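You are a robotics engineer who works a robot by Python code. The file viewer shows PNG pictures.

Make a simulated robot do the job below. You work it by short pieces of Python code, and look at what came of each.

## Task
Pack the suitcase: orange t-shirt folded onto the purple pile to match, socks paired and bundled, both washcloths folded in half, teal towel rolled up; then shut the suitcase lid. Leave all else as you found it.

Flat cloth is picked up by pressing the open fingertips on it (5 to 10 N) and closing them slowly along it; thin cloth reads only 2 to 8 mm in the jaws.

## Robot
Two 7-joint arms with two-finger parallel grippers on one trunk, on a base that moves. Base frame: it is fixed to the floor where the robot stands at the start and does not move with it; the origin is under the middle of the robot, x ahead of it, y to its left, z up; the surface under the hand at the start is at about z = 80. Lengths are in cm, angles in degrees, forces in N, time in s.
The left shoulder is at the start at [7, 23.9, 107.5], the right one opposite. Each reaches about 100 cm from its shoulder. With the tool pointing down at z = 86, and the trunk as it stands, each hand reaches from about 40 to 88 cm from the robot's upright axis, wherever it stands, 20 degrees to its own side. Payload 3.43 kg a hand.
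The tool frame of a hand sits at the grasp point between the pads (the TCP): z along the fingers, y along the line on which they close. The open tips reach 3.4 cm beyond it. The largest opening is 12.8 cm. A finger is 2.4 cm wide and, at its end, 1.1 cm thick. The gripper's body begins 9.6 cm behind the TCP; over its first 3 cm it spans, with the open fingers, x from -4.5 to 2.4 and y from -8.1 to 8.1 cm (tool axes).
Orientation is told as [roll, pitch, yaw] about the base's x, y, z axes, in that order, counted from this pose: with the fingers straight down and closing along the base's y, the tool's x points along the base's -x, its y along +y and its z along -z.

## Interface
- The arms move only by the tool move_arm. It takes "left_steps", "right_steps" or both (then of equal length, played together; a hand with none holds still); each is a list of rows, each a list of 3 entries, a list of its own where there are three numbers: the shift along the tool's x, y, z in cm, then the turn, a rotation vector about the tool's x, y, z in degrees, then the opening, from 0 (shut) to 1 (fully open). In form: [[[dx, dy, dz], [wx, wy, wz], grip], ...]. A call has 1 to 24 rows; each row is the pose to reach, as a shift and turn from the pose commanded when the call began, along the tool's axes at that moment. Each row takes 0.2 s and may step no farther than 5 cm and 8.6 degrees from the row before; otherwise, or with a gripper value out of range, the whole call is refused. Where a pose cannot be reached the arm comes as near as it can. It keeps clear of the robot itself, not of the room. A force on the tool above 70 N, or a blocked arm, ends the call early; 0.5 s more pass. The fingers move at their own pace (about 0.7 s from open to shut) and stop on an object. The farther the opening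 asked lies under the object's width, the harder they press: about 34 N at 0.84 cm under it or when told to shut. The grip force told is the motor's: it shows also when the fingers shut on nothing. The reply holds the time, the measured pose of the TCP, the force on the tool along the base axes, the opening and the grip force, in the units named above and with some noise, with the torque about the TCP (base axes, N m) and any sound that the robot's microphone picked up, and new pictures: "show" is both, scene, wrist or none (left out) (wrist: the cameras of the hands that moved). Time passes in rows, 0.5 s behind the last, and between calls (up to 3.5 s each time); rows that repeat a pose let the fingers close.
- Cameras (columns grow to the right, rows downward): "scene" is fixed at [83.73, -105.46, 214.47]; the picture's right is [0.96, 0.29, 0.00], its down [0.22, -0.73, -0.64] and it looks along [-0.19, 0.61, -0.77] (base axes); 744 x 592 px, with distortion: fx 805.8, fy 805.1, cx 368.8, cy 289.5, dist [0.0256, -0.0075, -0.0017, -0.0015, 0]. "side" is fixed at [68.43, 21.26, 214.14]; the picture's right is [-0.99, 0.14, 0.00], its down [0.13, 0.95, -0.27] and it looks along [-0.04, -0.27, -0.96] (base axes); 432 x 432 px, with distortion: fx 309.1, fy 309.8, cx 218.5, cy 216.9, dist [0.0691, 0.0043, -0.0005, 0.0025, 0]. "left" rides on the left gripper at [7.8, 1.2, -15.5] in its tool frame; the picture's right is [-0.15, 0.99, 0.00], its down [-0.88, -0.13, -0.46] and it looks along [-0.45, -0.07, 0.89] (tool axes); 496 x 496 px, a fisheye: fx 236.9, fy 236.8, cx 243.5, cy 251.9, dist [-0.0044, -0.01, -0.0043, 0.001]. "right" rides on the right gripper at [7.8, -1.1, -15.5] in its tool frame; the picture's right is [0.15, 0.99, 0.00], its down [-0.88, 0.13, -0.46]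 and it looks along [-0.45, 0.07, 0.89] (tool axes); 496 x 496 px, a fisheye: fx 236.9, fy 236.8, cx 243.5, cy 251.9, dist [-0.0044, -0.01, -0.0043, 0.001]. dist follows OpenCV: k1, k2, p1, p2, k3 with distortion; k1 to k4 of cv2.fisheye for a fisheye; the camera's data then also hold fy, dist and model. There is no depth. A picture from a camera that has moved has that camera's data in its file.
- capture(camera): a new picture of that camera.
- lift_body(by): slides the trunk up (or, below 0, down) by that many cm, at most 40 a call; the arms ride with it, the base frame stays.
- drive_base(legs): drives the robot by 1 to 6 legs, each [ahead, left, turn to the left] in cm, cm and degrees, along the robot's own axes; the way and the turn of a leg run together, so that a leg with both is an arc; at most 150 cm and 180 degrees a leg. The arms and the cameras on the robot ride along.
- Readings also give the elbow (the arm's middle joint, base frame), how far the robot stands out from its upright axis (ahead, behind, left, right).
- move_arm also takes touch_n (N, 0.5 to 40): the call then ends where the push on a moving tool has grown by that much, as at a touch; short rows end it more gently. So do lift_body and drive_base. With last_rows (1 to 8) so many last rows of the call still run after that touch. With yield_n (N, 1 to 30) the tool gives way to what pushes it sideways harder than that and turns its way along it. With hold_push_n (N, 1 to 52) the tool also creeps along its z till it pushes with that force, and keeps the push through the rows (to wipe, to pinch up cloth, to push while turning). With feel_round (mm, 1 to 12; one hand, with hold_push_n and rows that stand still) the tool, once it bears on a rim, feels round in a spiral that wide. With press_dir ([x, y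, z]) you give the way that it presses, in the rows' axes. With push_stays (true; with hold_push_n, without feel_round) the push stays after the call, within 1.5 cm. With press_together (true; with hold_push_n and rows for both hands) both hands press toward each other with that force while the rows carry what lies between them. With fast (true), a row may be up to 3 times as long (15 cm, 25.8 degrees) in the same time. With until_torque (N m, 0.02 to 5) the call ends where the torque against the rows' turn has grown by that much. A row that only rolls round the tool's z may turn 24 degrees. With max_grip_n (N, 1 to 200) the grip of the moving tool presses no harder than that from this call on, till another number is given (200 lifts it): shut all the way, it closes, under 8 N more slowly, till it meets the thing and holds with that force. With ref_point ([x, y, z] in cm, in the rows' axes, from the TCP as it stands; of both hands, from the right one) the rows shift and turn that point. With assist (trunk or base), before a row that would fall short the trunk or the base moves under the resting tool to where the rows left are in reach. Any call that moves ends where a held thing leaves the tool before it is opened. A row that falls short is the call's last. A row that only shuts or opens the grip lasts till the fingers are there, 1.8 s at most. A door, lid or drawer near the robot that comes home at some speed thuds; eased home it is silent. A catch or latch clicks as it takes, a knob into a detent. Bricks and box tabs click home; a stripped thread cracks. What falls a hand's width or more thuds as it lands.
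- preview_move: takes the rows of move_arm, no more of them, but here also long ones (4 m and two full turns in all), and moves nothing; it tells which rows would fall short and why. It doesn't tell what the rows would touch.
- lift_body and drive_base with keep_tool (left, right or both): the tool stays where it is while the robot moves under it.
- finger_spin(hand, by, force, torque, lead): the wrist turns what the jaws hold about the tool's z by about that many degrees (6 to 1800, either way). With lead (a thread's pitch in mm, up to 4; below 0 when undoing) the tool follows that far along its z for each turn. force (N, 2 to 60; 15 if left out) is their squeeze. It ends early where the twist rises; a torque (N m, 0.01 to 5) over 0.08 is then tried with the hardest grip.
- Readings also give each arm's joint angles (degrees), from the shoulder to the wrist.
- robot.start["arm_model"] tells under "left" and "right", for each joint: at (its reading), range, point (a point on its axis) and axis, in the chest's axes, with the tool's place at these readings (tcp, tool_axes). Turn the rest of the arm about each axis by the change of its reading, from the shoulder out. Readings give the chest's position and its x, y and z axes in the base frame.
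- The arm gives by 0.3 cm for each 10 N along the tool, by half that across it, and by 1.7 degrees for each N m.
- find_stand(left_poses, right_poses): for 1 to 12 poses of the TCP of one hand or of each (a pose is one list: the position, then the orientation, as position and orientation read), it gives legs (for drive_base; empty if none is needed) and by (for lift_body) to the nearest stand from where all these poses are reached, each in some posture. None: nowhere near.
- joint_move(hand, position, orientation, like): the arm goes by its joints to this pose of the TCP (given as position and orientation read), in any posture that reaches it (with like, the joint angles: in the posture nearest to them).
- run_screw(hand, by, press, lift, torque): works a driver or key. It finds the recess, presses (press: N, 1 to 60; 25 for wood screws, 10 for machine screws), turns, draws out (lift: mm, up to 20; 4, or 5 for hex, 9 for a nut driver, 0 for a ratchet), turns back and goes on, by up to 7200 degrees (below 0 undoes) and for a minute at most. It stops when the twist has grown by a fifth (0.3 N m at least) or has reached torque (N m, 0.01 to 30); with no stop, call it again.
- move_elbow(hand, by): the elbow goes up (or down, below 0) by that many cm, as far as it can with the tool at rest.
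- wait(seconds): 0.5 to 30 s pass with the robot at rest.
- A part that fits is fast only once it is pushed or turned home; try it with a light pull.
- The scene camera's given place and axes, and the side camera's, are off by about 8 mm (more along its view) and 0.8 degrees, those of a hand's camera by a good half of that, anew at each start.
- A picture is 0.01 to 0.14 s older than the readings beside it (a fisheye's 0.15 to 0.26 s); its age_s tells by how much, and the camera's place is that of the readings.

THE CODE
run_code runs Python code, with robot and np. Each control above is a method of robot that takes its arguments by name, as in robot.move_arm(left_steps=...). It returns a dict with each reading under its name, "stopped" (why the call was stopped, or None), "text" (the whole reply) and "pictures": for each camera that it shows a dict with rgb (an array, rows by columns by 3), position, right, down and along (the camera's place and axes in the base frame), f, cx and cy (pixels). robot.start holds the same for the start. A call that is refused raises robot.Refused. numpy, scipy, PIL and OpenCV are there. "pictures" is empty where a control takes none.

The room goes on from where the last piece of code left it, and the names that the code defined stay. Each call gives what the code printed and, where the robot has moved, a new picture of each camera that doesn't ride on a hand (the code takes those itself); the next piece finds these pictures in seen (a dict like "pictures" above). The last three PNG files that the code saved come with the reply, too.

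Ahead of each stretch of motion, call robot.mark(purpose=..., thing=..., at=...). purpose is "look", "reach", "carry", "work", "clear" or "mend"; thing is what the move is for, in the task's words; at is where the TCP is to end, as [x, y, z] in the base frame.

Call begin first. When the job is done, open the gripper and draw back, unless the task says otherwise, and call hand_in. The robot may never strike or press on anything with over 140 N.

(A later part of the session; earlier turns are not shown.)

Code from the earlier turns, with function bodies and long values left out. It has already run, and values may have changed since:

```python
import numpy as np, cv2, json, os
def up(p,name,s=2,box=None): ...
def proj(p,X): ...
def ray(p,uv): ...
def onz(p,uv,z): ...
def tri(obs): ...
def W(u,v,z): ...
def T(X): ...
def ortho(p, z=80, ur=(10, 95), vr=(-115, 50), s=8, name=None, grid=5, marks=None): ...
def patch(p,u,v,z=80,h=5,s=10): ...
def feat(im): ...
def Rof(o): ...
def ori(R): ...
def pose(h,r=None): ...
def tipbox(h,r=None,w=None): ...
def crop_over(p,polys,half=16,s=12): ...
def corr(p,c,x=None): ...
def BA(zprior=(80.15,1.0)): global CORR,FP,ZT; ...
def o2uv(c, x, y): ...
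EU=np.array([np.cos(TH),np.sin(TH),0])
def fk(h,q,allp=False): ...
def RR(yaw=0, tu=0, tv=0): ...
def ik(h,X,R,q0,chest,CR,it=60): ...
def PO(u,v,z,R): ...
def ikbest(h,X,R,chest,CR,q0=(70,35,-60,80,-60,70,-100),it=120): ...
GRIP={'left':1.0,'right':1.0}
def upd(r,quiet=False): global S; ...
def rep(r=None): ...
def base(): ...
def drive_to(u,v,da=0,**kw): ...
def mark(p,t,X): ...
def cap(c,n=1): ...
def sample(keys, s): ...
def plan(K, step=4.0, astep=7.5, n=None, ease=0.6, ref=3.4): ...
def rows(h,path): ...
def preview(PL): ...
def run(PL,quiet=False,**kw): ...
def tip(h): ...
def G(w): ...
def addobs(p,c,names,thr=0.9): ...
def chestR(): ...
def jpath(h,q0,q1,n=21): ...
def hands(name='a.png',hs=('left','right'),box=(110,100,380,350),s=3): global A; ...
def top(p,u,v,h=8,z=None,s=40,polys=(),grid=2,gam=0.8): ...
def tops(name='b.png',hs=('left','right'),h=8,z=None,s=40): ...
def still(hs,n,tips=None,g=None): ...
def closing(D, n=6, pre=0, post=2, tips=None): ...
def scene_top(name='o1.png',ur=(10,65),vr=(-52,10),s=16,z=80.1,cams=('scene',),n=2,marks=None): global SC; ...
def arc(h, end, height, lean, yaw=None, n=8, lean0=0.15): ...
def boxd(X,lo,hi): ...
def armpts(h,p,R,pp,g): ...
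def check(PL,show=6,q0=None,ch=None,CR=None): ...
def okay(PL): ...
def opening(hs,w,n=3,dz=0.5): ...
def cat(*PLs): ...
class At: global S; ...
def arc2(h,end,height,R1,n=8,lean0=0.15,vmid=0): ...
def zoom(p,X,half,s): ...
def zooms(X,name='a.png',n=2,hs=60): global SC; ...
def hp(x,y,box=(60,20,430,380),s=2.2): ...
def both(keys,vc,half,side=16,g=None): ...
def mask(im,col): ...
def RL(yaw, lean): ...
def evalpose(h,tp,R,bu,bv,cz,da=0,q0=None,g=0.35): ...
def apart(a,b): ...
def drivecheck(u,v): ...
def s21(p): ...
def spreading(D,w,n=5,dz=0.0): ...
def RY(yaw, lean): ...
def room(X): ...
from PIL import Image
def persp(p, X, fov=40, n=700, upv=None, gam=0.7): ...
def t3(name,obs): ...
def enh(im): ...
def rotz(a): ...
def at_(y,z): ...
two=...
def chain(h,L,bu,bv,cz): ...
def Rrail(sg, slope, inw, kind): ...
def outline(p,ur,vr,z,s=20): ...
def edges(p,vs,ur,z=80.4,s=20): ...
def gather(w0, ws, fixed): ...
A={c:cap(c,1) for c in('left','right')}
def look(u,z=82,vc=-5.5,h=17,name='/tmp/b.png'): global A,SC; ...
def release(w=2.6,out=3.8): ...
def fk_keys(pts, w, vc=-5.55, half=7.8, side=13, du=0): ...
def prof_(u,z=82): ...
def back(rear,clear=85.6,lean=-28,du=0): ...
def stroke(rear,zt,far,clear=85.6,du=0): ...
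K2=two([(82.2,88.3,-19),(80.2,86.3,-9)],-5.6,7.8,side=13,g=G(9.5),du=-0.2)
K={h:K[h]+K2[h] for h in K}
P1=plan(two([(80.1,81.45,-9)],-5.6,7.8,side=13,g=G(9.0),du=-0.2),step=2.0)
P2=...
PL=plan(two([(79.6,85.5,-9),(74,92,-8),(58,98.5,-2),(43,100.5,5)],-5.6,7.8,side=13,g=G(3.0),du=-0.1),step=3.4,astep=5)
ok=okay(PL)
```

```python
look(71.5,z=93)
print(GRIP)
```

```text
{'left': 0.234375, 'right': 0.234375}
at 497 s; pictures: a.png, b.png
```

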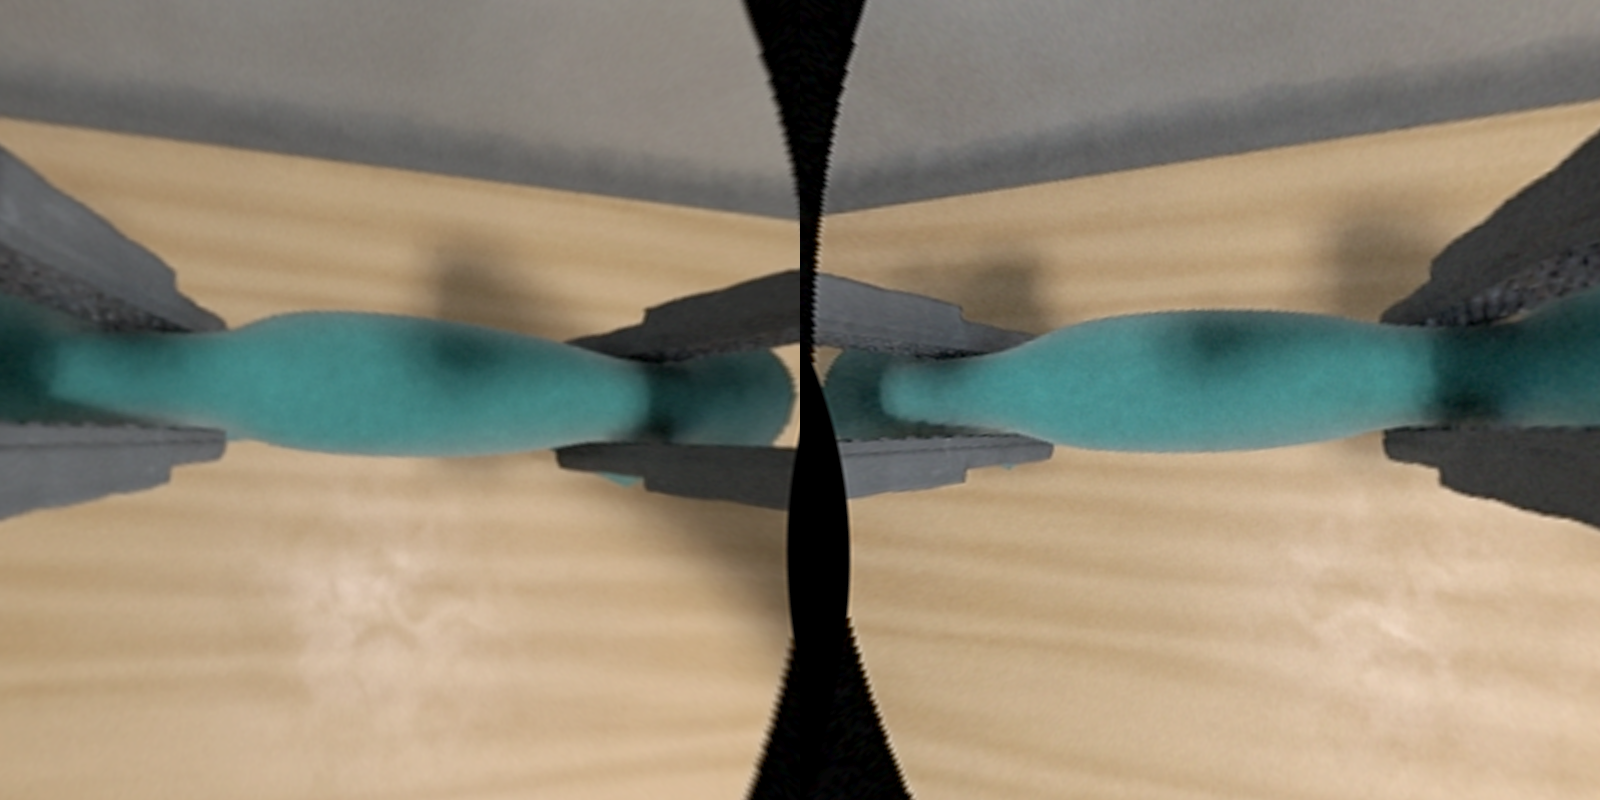

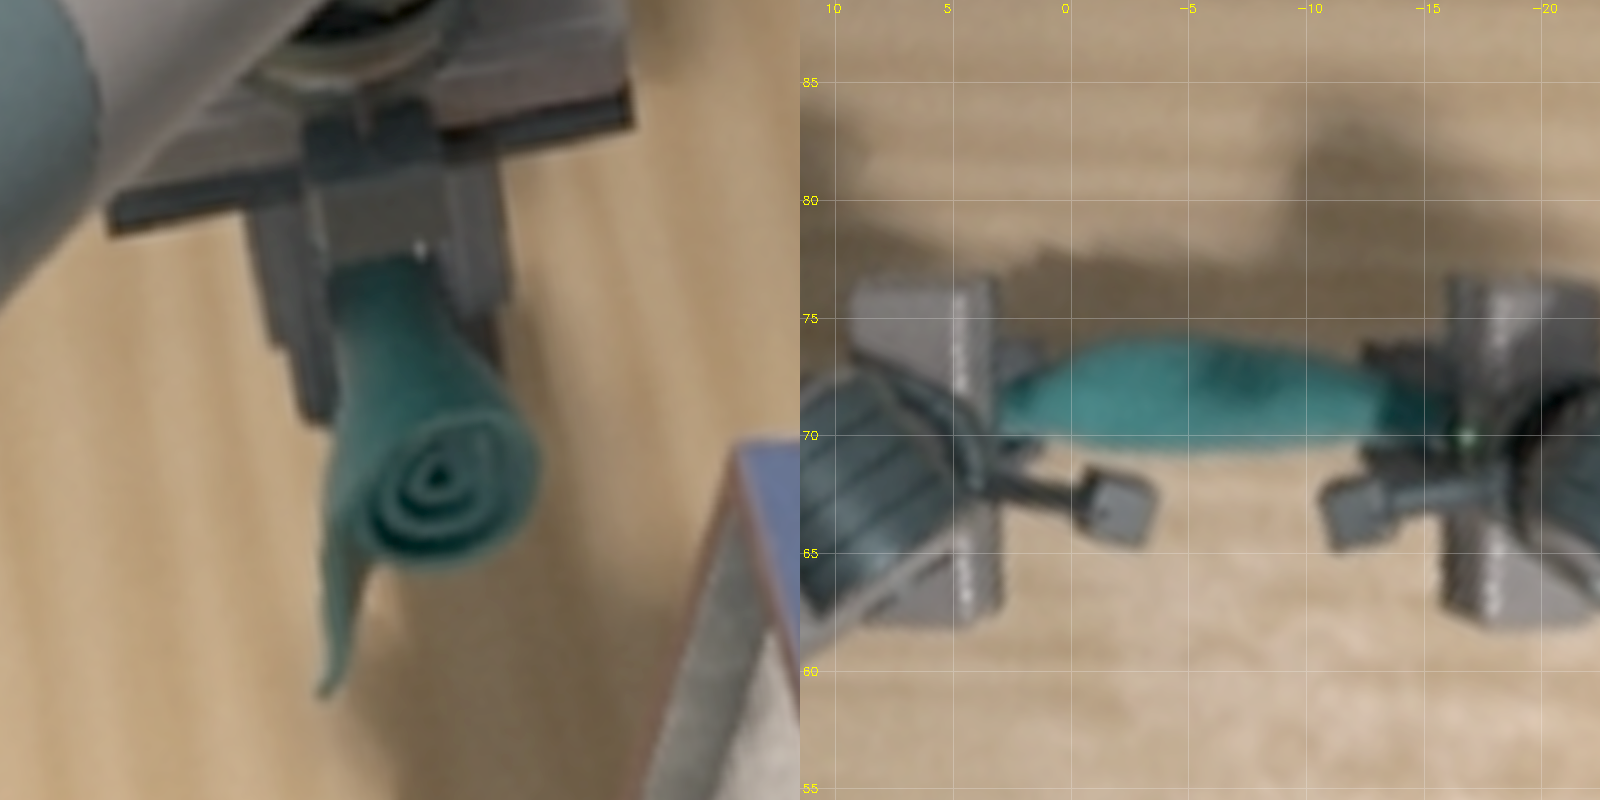

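```python
PL=plan(two([(66,96.3,-5),(56,99.5,0),(44,101,7)],-5.6,7.8,side=13,g=G(2.65),du=-0.1),step=3.4,astep=5)
ok=okay(PL);print(len(PL['left']),ok)
if ok:
    mark('carry','teal towel',PL['left'][-1][0])
    run(PL)
    look(44,z=101)
    print(drivecheck(-10,-87.5))
```

```text
chk left ikerr 0.0 margin (22, np.int64(4)) {} qend [99, 35, -102, 122, -79, 68, -6]
 chk right ikerr 0.0 margin (21, np.int64(4)) {} qend [100, 38, -103, 123, -78, 68, -8]
 chk arms apart 3.1 row 0
10 rows: every row is in reach
10 True
t 498.7 stopped: stopped in row 6 (left hand): the held thing left the tool; the commanded pose is now the measured one {}
  l tcp [ 56.73   2.95 102.59] tip [56.75  2.18 99.28] zax [ 0.01 -0.22 -0.97] yax [-1.   -0.   -0.01] F [ 1.2 -1.   0.1] w 2.57 gf 3.7 q [97, 32, -103, 105, -83, 67, -19]
  r tcp [ 56.6  -14.16 102.59] tip [ 56.61 -13.39  99.28] zax [ 0.01  0.23 -0.97] yax [ 1.   -0.    0.01] F [ 0.3  2.1 -0.3] w 2.67 gf 4.3 q [98, 34, -103, 106, -82, 67, -20]
drive clearance {'case': 9.6, 'lid': 5.2, 'wall': 28.2, 'table': 21.3, 'sidetable': 30.6}
5.2
at 500 s; pictures: scene, side, a.png, b.png
```

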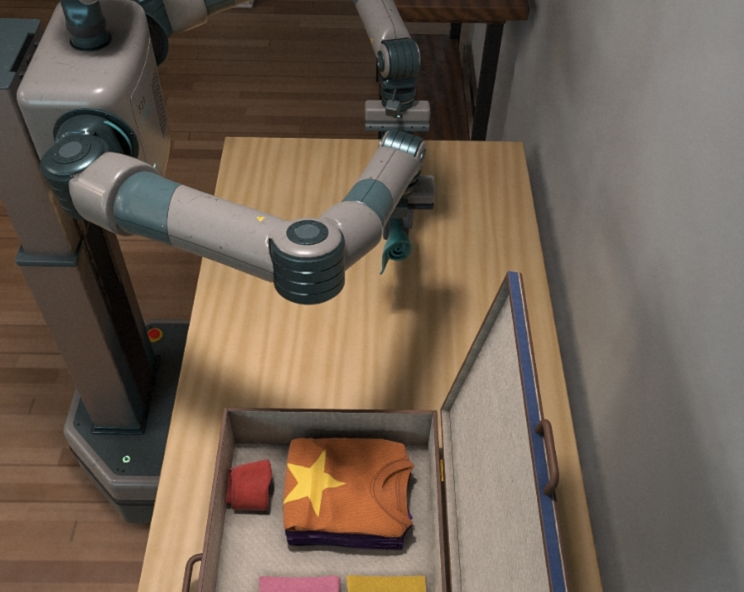

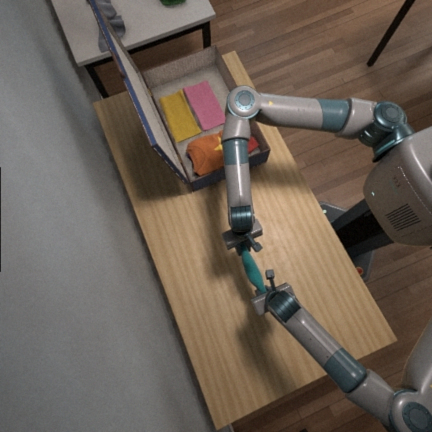

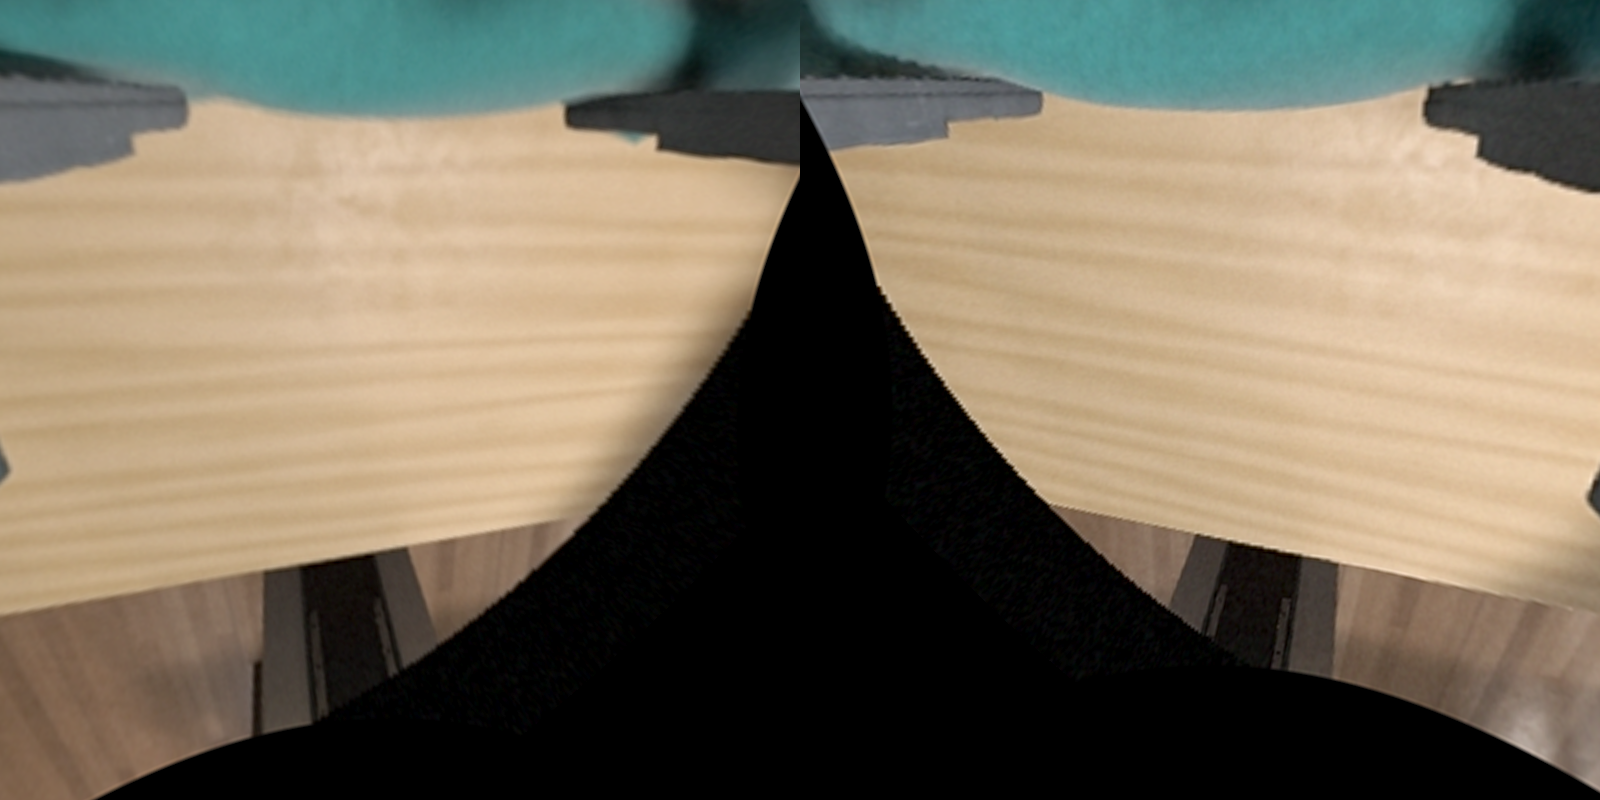

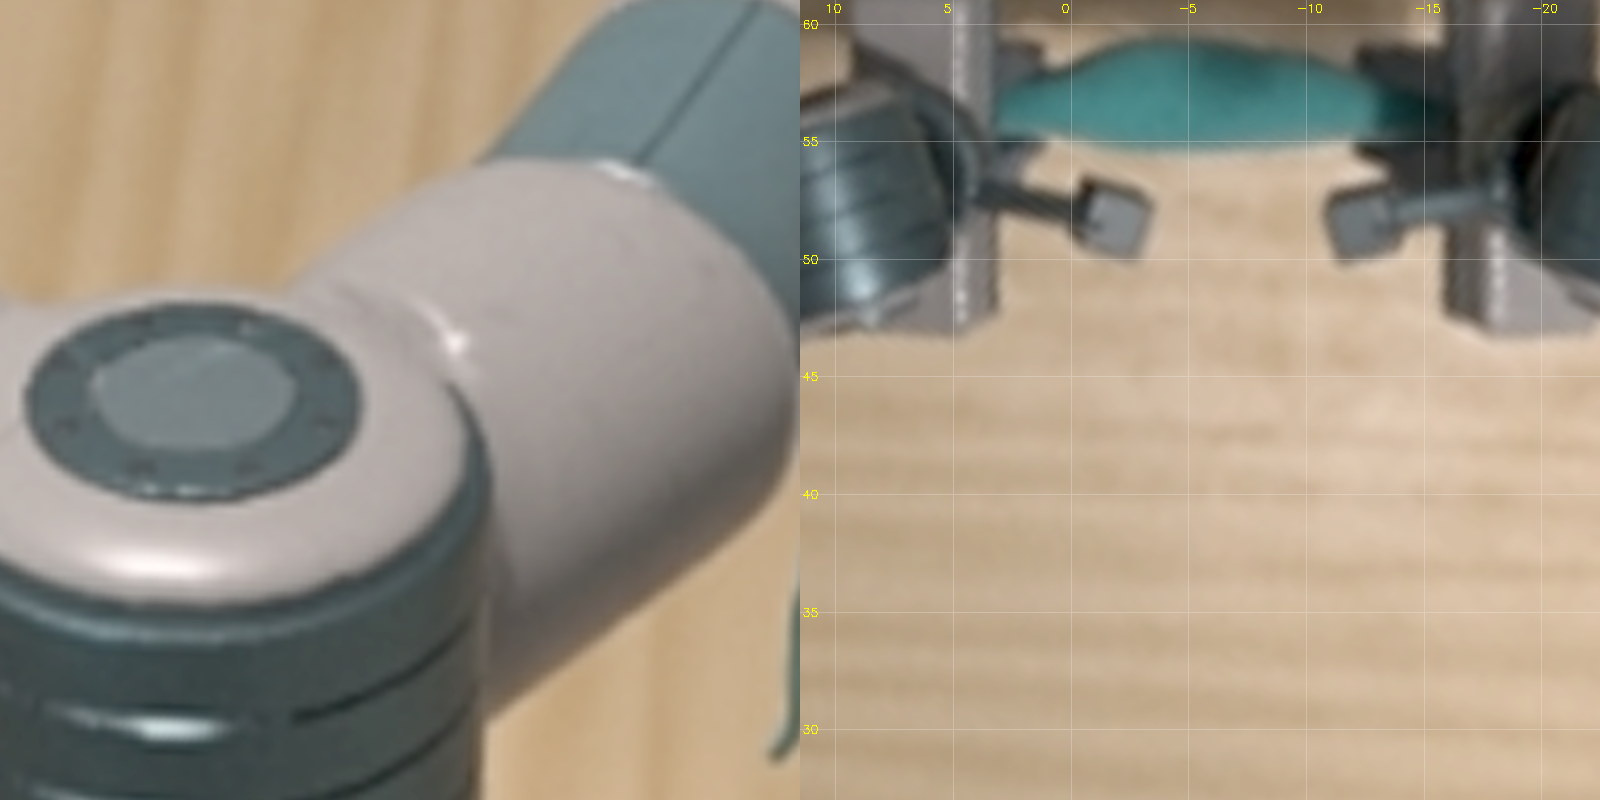

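```python
PL=plan(two([(44,101,7)],-5.6,7.8,side=13,g=G(2.65),du=-0.1),step=3.6,astep=5)
ok=okay(PL);print(len(PL['left']),ok)
if ok:
    mark('carry','teal towel',W(36.5,-79.7,104))
    r=run(PL)
    if not r['stopped'] and drivecheck(-10,-86.5)>5:
        drive_to(-10,-86.5)
        t=(tip('left')+tip('right'))/2;print(t)
        look(t[0],z=t[2],vc=t[1])
```

```text
chk left ikerr 0.0 margin (22, np.int64(4)) {} qend [99, 35, -102, 122, -79, 68, -6]
 chk right ikerr 0.0 margin (21, np.int64(4)) {} qend [100, 37, -103, 123, -78, 68, -8]
 chk arms apart 3.4 row 0
5 rows: every row is in reach
5 True
t 501.8 stopped: None {}
  l tcp [ 44.35   2.93 104.33] tip [ 43.95   2.16 101.04] zax [-0.12 -0.23 -0.97] yax [-0.99  0.01  0.12] F [ 0.4 -0.2 -0.1] w 2.57 gf 3.6 q [100, 35, -102, 122, -79, 68, -6]
  r tcp [ 44.25 -14.13 104.32] tip [ 43.85 -13.35 101.03] zax [-0.12  0.23 -0.97] yax [ 0.99  0.01 -0.12] F [ 0.4  1.8 -0.6] w 2.67 gf 4.0 q [100, 38, -103, 123, -78, 68, -8]
drive clearance {'case': 11.1, 'lid': 16.4, 'wall': 39.1, 'table': 22.8, 'sidetable': 30.6}
t 507.0 stopped: None {}
  l tcp [ 37.11 -80.8  104.25] tip [ 36.72 -81.57 100.96] zax [-0.12 -0.23 -0.97] yax [-0.99  0.01  0.12] F [0.1 0.3 0.4] w 2.57 gf 3.3 q [99, 35, -102, 122, -79, 68, -6]
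  r tcp [ 36.94 -97.89 104.33] tip [ 36.54 -97.11 101.04] zax [-0.12  0.23 -0.97] yax [ 0.99  0.01 -0.12] F [ 0.1  2.1 -1. ] w 2.67 gf 4.0 q [100, 38, -103, 123, -78, 68, -8]
base (array([ -9.53461428, -88.44010137]), np.float64(-0.14999999999999858)) [16.29, -87.41, 127.43]
[ 36.62950379 -89.33879582 101.00314089]
at 507 s; pictures: scene, side, a.png, b.png
```

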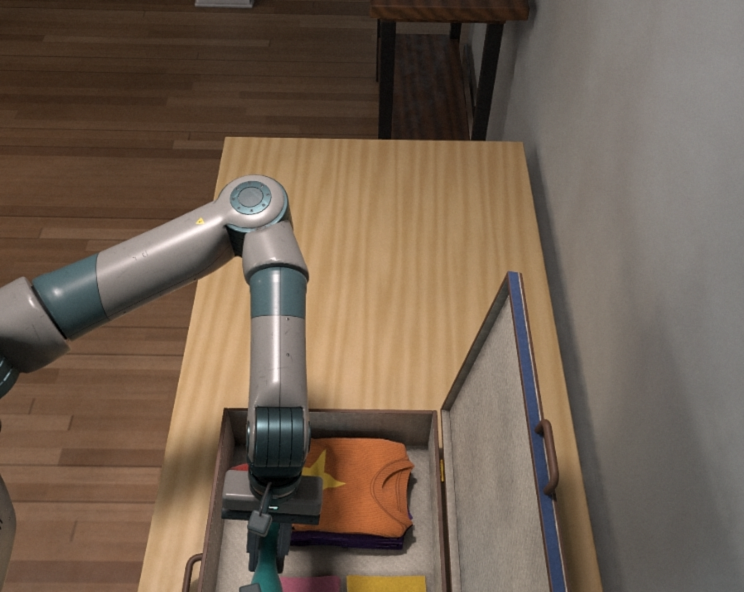

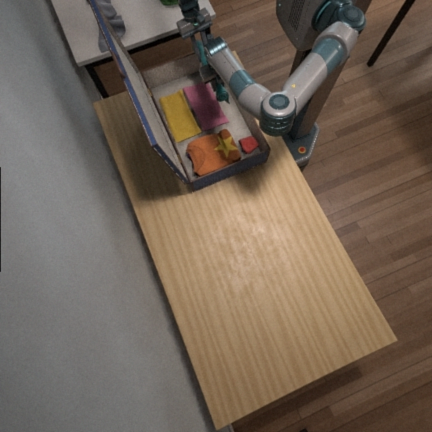

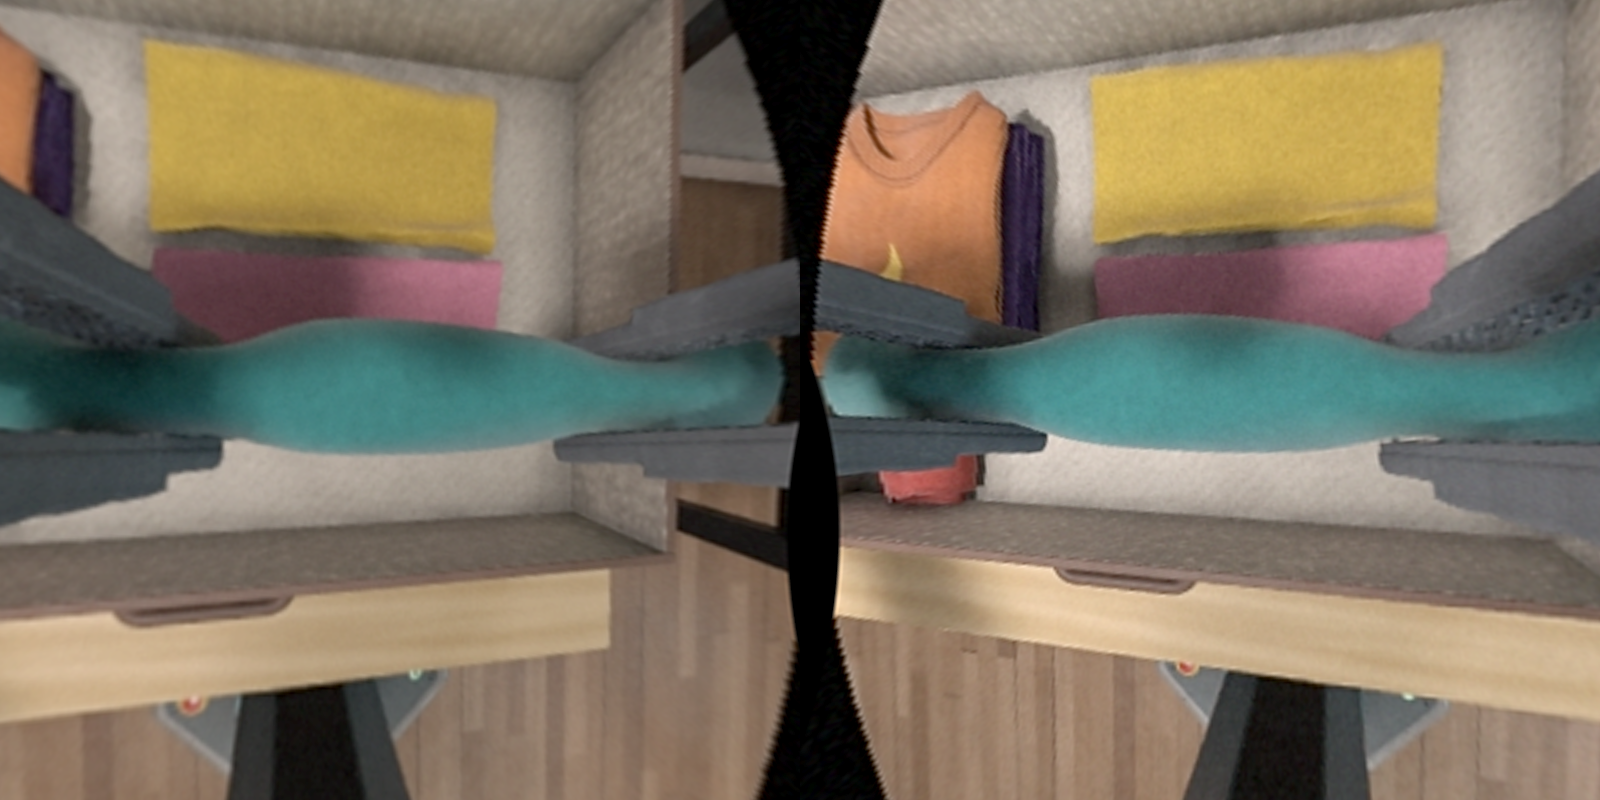

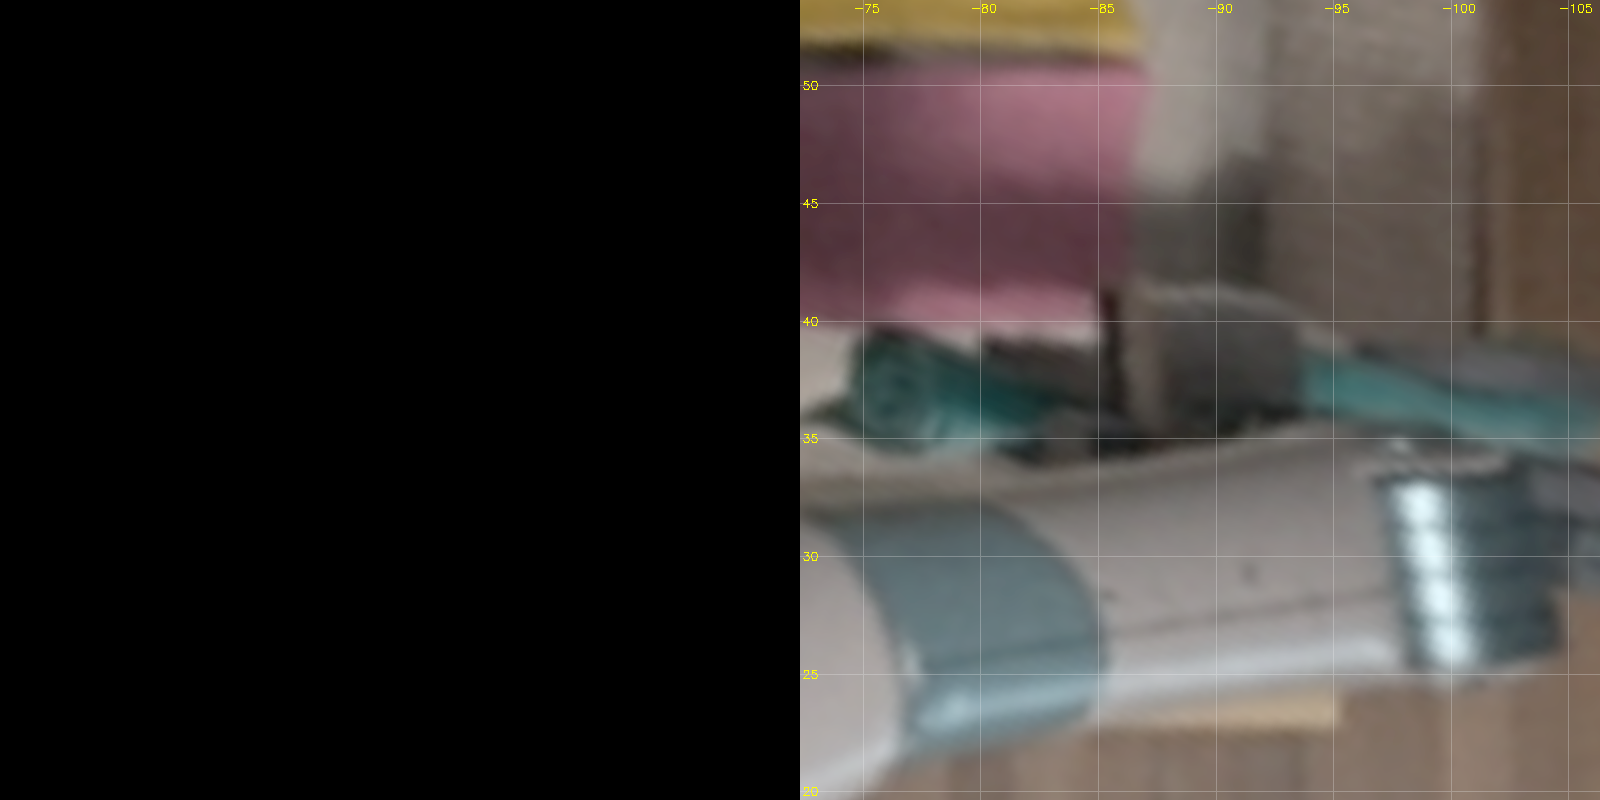

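```python
a=np.vstack([ortho(A[c],z=91.6,ur=(20,36),vr=(-114,-60),s=24,grid=2) for c in('left','right')])
b=np.vstack([ortho(A[c],z=80.8,ur=(22,50),vr=(-114,-50),s=18,grid=2) for c in('left','right')])
Image.fromarray(a).save('/tmp/a.png');Image.fromarray(b).save('/tmp/b.png')
```

```text
at 507 s; pictures: a.png, b.png
```

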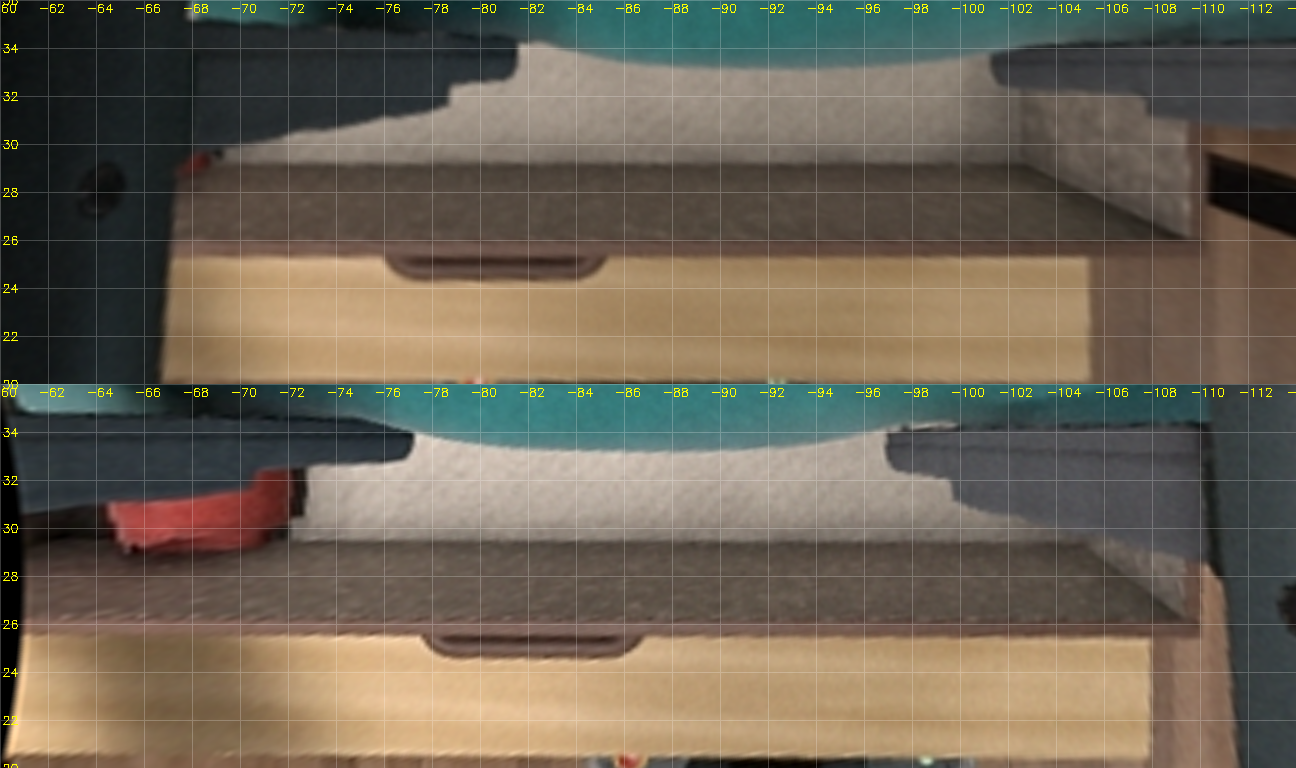

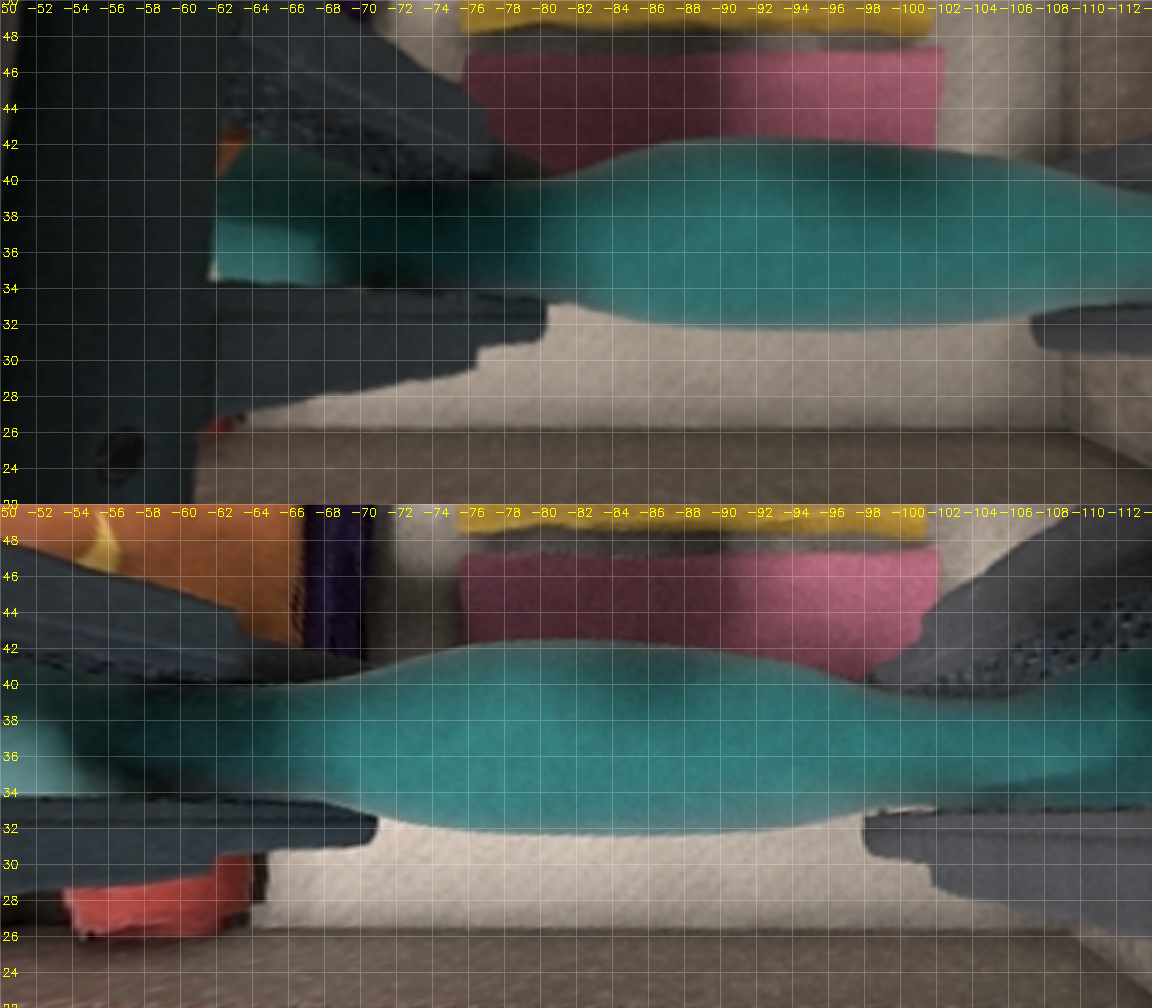

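```python
VC=-88.5
P1=plan(two([(38.3,93,10),(38.7,89.2,11)],VC,7.8,side=13,g=G(2.65),du=-0.1),step=3.0,astep=5,ease=0.4)
with At(P1):
    P2=plan(two([(37.9,87.3,11),(35.4,86.0,11),(32.6,84.6,11),(31.1,83.2,11),(30.7,82.1,11)],VC,7.8,side=13,g=G(2.65),du=0),step=1.3,ease=0.3)
PL=cat(P1,P2)
ok=okay(PL);print(len(PL['left']),ok)
if ok:
    mark('carry','teal towel',PL['left'][-1][0])
    run(PL)
    A={c:cap(c,2) for c in('left','right')};SC={c:cap(c,3) for c in('scene','side')}
    Image.fromarray(np.hstack([persp(A[c],W(31,VC,82),95,800,upv=EU,gam=0.75)['rgb'] for c in('left','right')])).save('/tmp/a.png')
    Image.fromarray(np.hstack([persp(SC['scene'],W(31,-73,83),8,800)['rgb'],persp(SC['side'],W(31,-78,83),10,800,upv=EU)['rgb']])).save('/tmp/b.png')
```

```text
chk left ikerr 0.0 margin (23, np.int64(4)) {'case': (1.2, 'finger', 14)} qend [81, 34, -113, 121, -100, 58, -3]
 chk right ikerr 0.0 margin (23, np.int64(4)) {'case': (1.2, 'finger', 14)} qend [81, 34, -113, 121, -100, 57, -3]
 chk arms apart 3.4 row 4
15 rows: every row is in reach
15 True
t 510.8 stopped: None {}
  l tcp [ 31.36 -79.99  85.41] tip [ 30.73 -80.77  82.16] zax [-0.19 -0.23 -0.95] yax [-0.98  0.02  0.19] F [ 2.  -0.9  4. ] w 2.57 gf 3.4 q [81, 34, -113, 122, -100, 58, -2]
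  r tcp [ 31.31 -96.98  85.43] tip [ 30.67 -96.21  82.18] zax [-0.19  0.22 -0.96] yax [ 0.98  0.02 -0.19] F [0.5 1.5 3.2] w 2.75 gf 4.5 q [81, 34, -113, 121, -100, 58, -2]
at 511 s; pictures: scene, side, a.png, b.png
```

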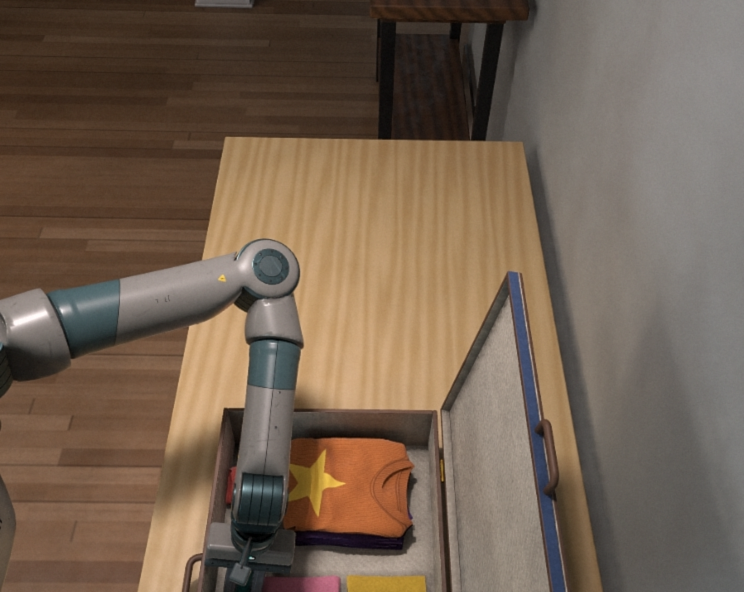

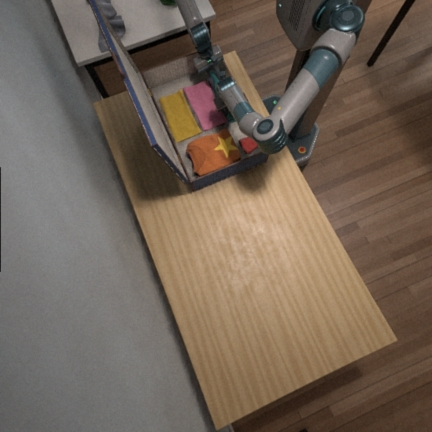

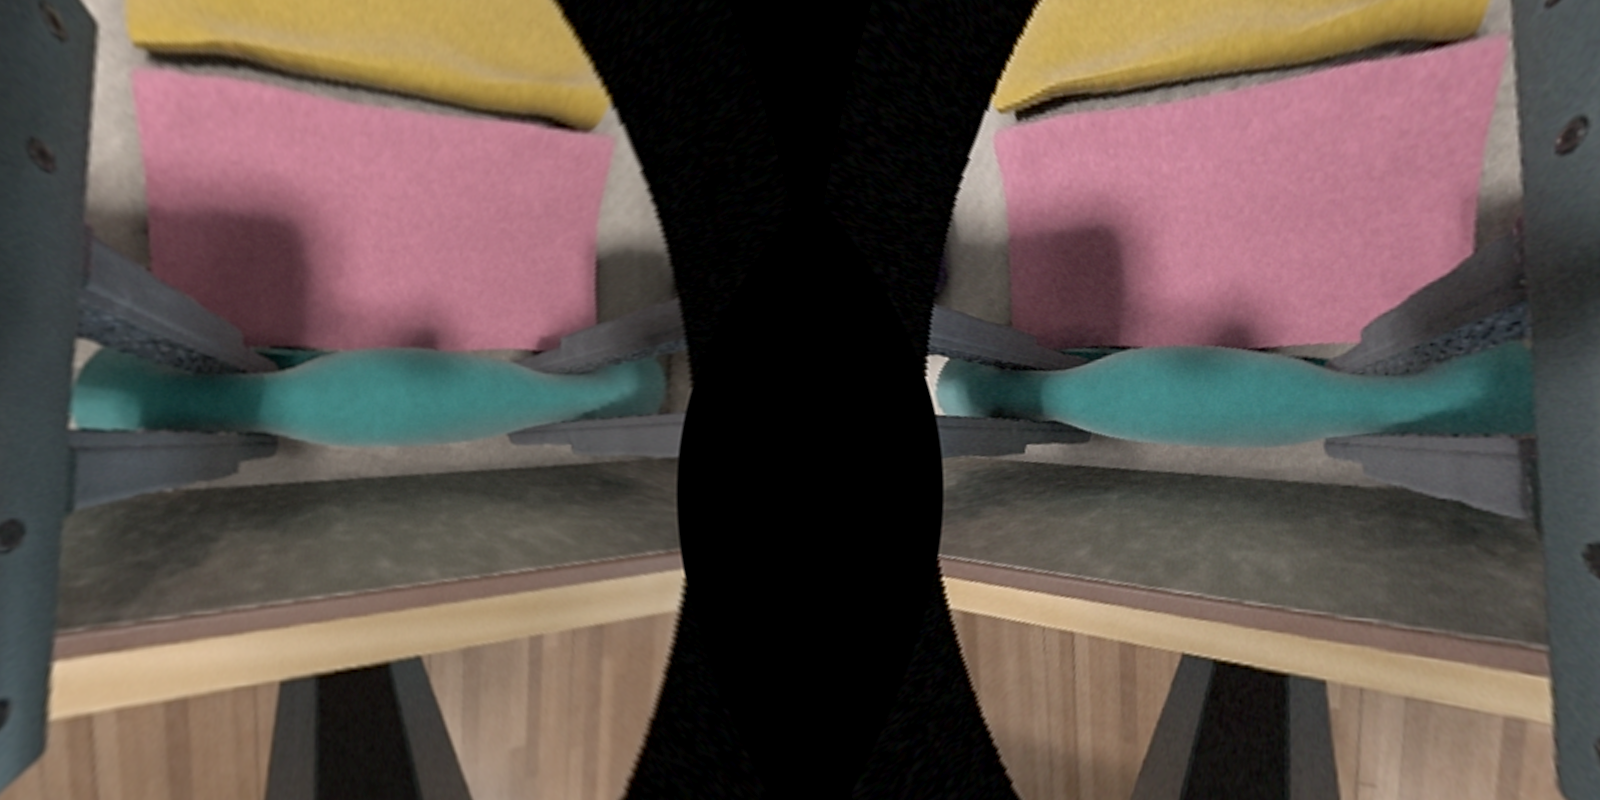

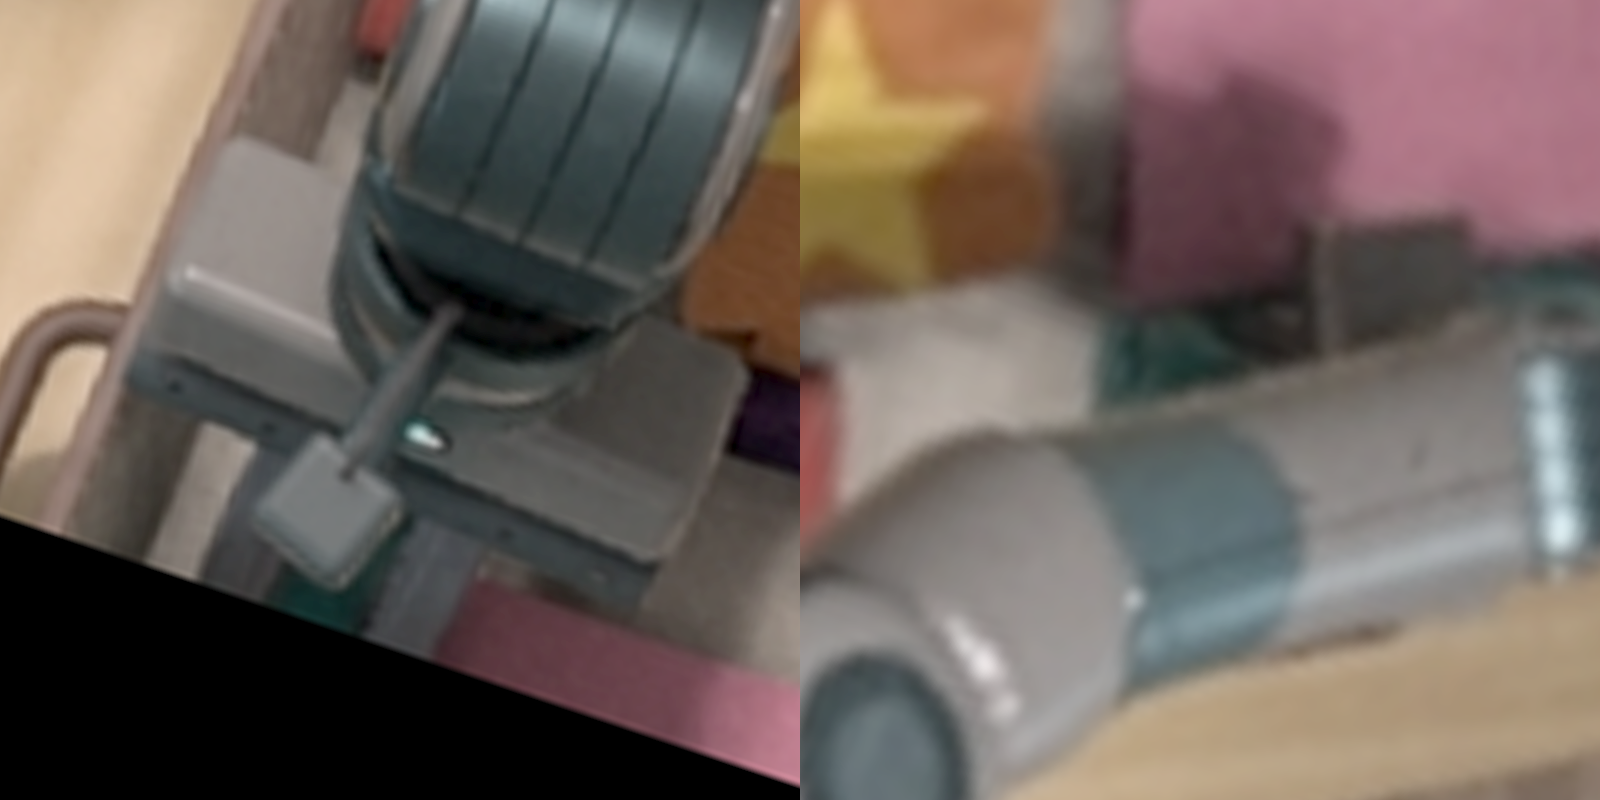

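```python
def tw(u,z,w,tu=11,dv=0): return two([(u,z,tu)],VC,7.8+dv,side=13,g=G(w))
def rowsof(L): return {h:[(k[h][0][0]-3.4*k[h][0][1][:,2],k[h][0][1],k[h][0][2]) for k in L] for h in('left','right')}
P1=rowsof([tw(30.7,82.55,2.65),tw(30.75,82.8,3.6),tw(30.9,83.05,5.0),tw(31.1,83.25,6.4),tw(31.1,83.25,6.4),tw(31.15,83.4,6.4)])
with At(P1):
    K=two([(31.7,86.5,11)],VC,8.1,side=13,g=G(6.4));K2=two([(33.5,92,10),(36,98,8)],VC,9.0,side=13,g=G(6.4))
    P2=plan({h:K[h]+K2[h] for h in K},step=2.6)
PL=cat(P1,P2)
ok=okay(PL);print(len(PL['left']),ok)
if ok:
    mark('clear','teal towel',PL['left'][-1][0])
    run(PL,max_grip_n=200)
    A={c:cap(c,2) for c in('left','right')};SC={c:cap(c,3) for c in('scene','side')}
    Image.fromarray(np.hstack([persp(A[c],W(33,VC,82),80,800,upv=EU,gam=0.75)['rgb'] for c in('left','right')])).save('/tmp/a.png')
    Image.fromarray(np.hstack([persp(SC['scene'],W(31,-73,83),8,800)['rgb'],persp(SC['side'],W(31,-78,83),10,800,upv=EU)['rgb']])).save('/tmp/b.png')
```

```text
chk left ikerr 0.0 margin (20, np.int64(4)) {'case': (-0.3, 'finger', 3)} qend [96, 37, -104, 122, -81, 67, -8]
 chk right ikerr 0.0 margin (20, np.int64(4)) {'case': (-0.3, 'finger', 3)} qend [97, 38, -104, 123, -81, 66, -9]
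 chk arms apart 3.4 row 0
14 rows: every row is in reach
14 True
t 514.7 stopped: None {}
  l tcp [ 36.48 -78.79 101.18] tip [ 36.01 -79.53  97.9 ] zax [-0.14 -0.22 -0.97] yax [-0.99  0.02  0.14] F [0.4 1.6 0.3] w 6.37 gf 0.0 q [97, 37, -104, 123, -81, 67, -8]
  r tcp [ 36.5 -98.3 101.2] tip [ 36.03 -97.54  97.92] zax [-0.14  0.22 -0.97] yax [ 0.99  0.02 -0.14] F [-0.2  0.9 -0.5] w 6.37 gf 0.0 q [97, 38, -105, 123, -81, 66, -8]
at 515 s; pictures: scene, side, a.png, b.png
```

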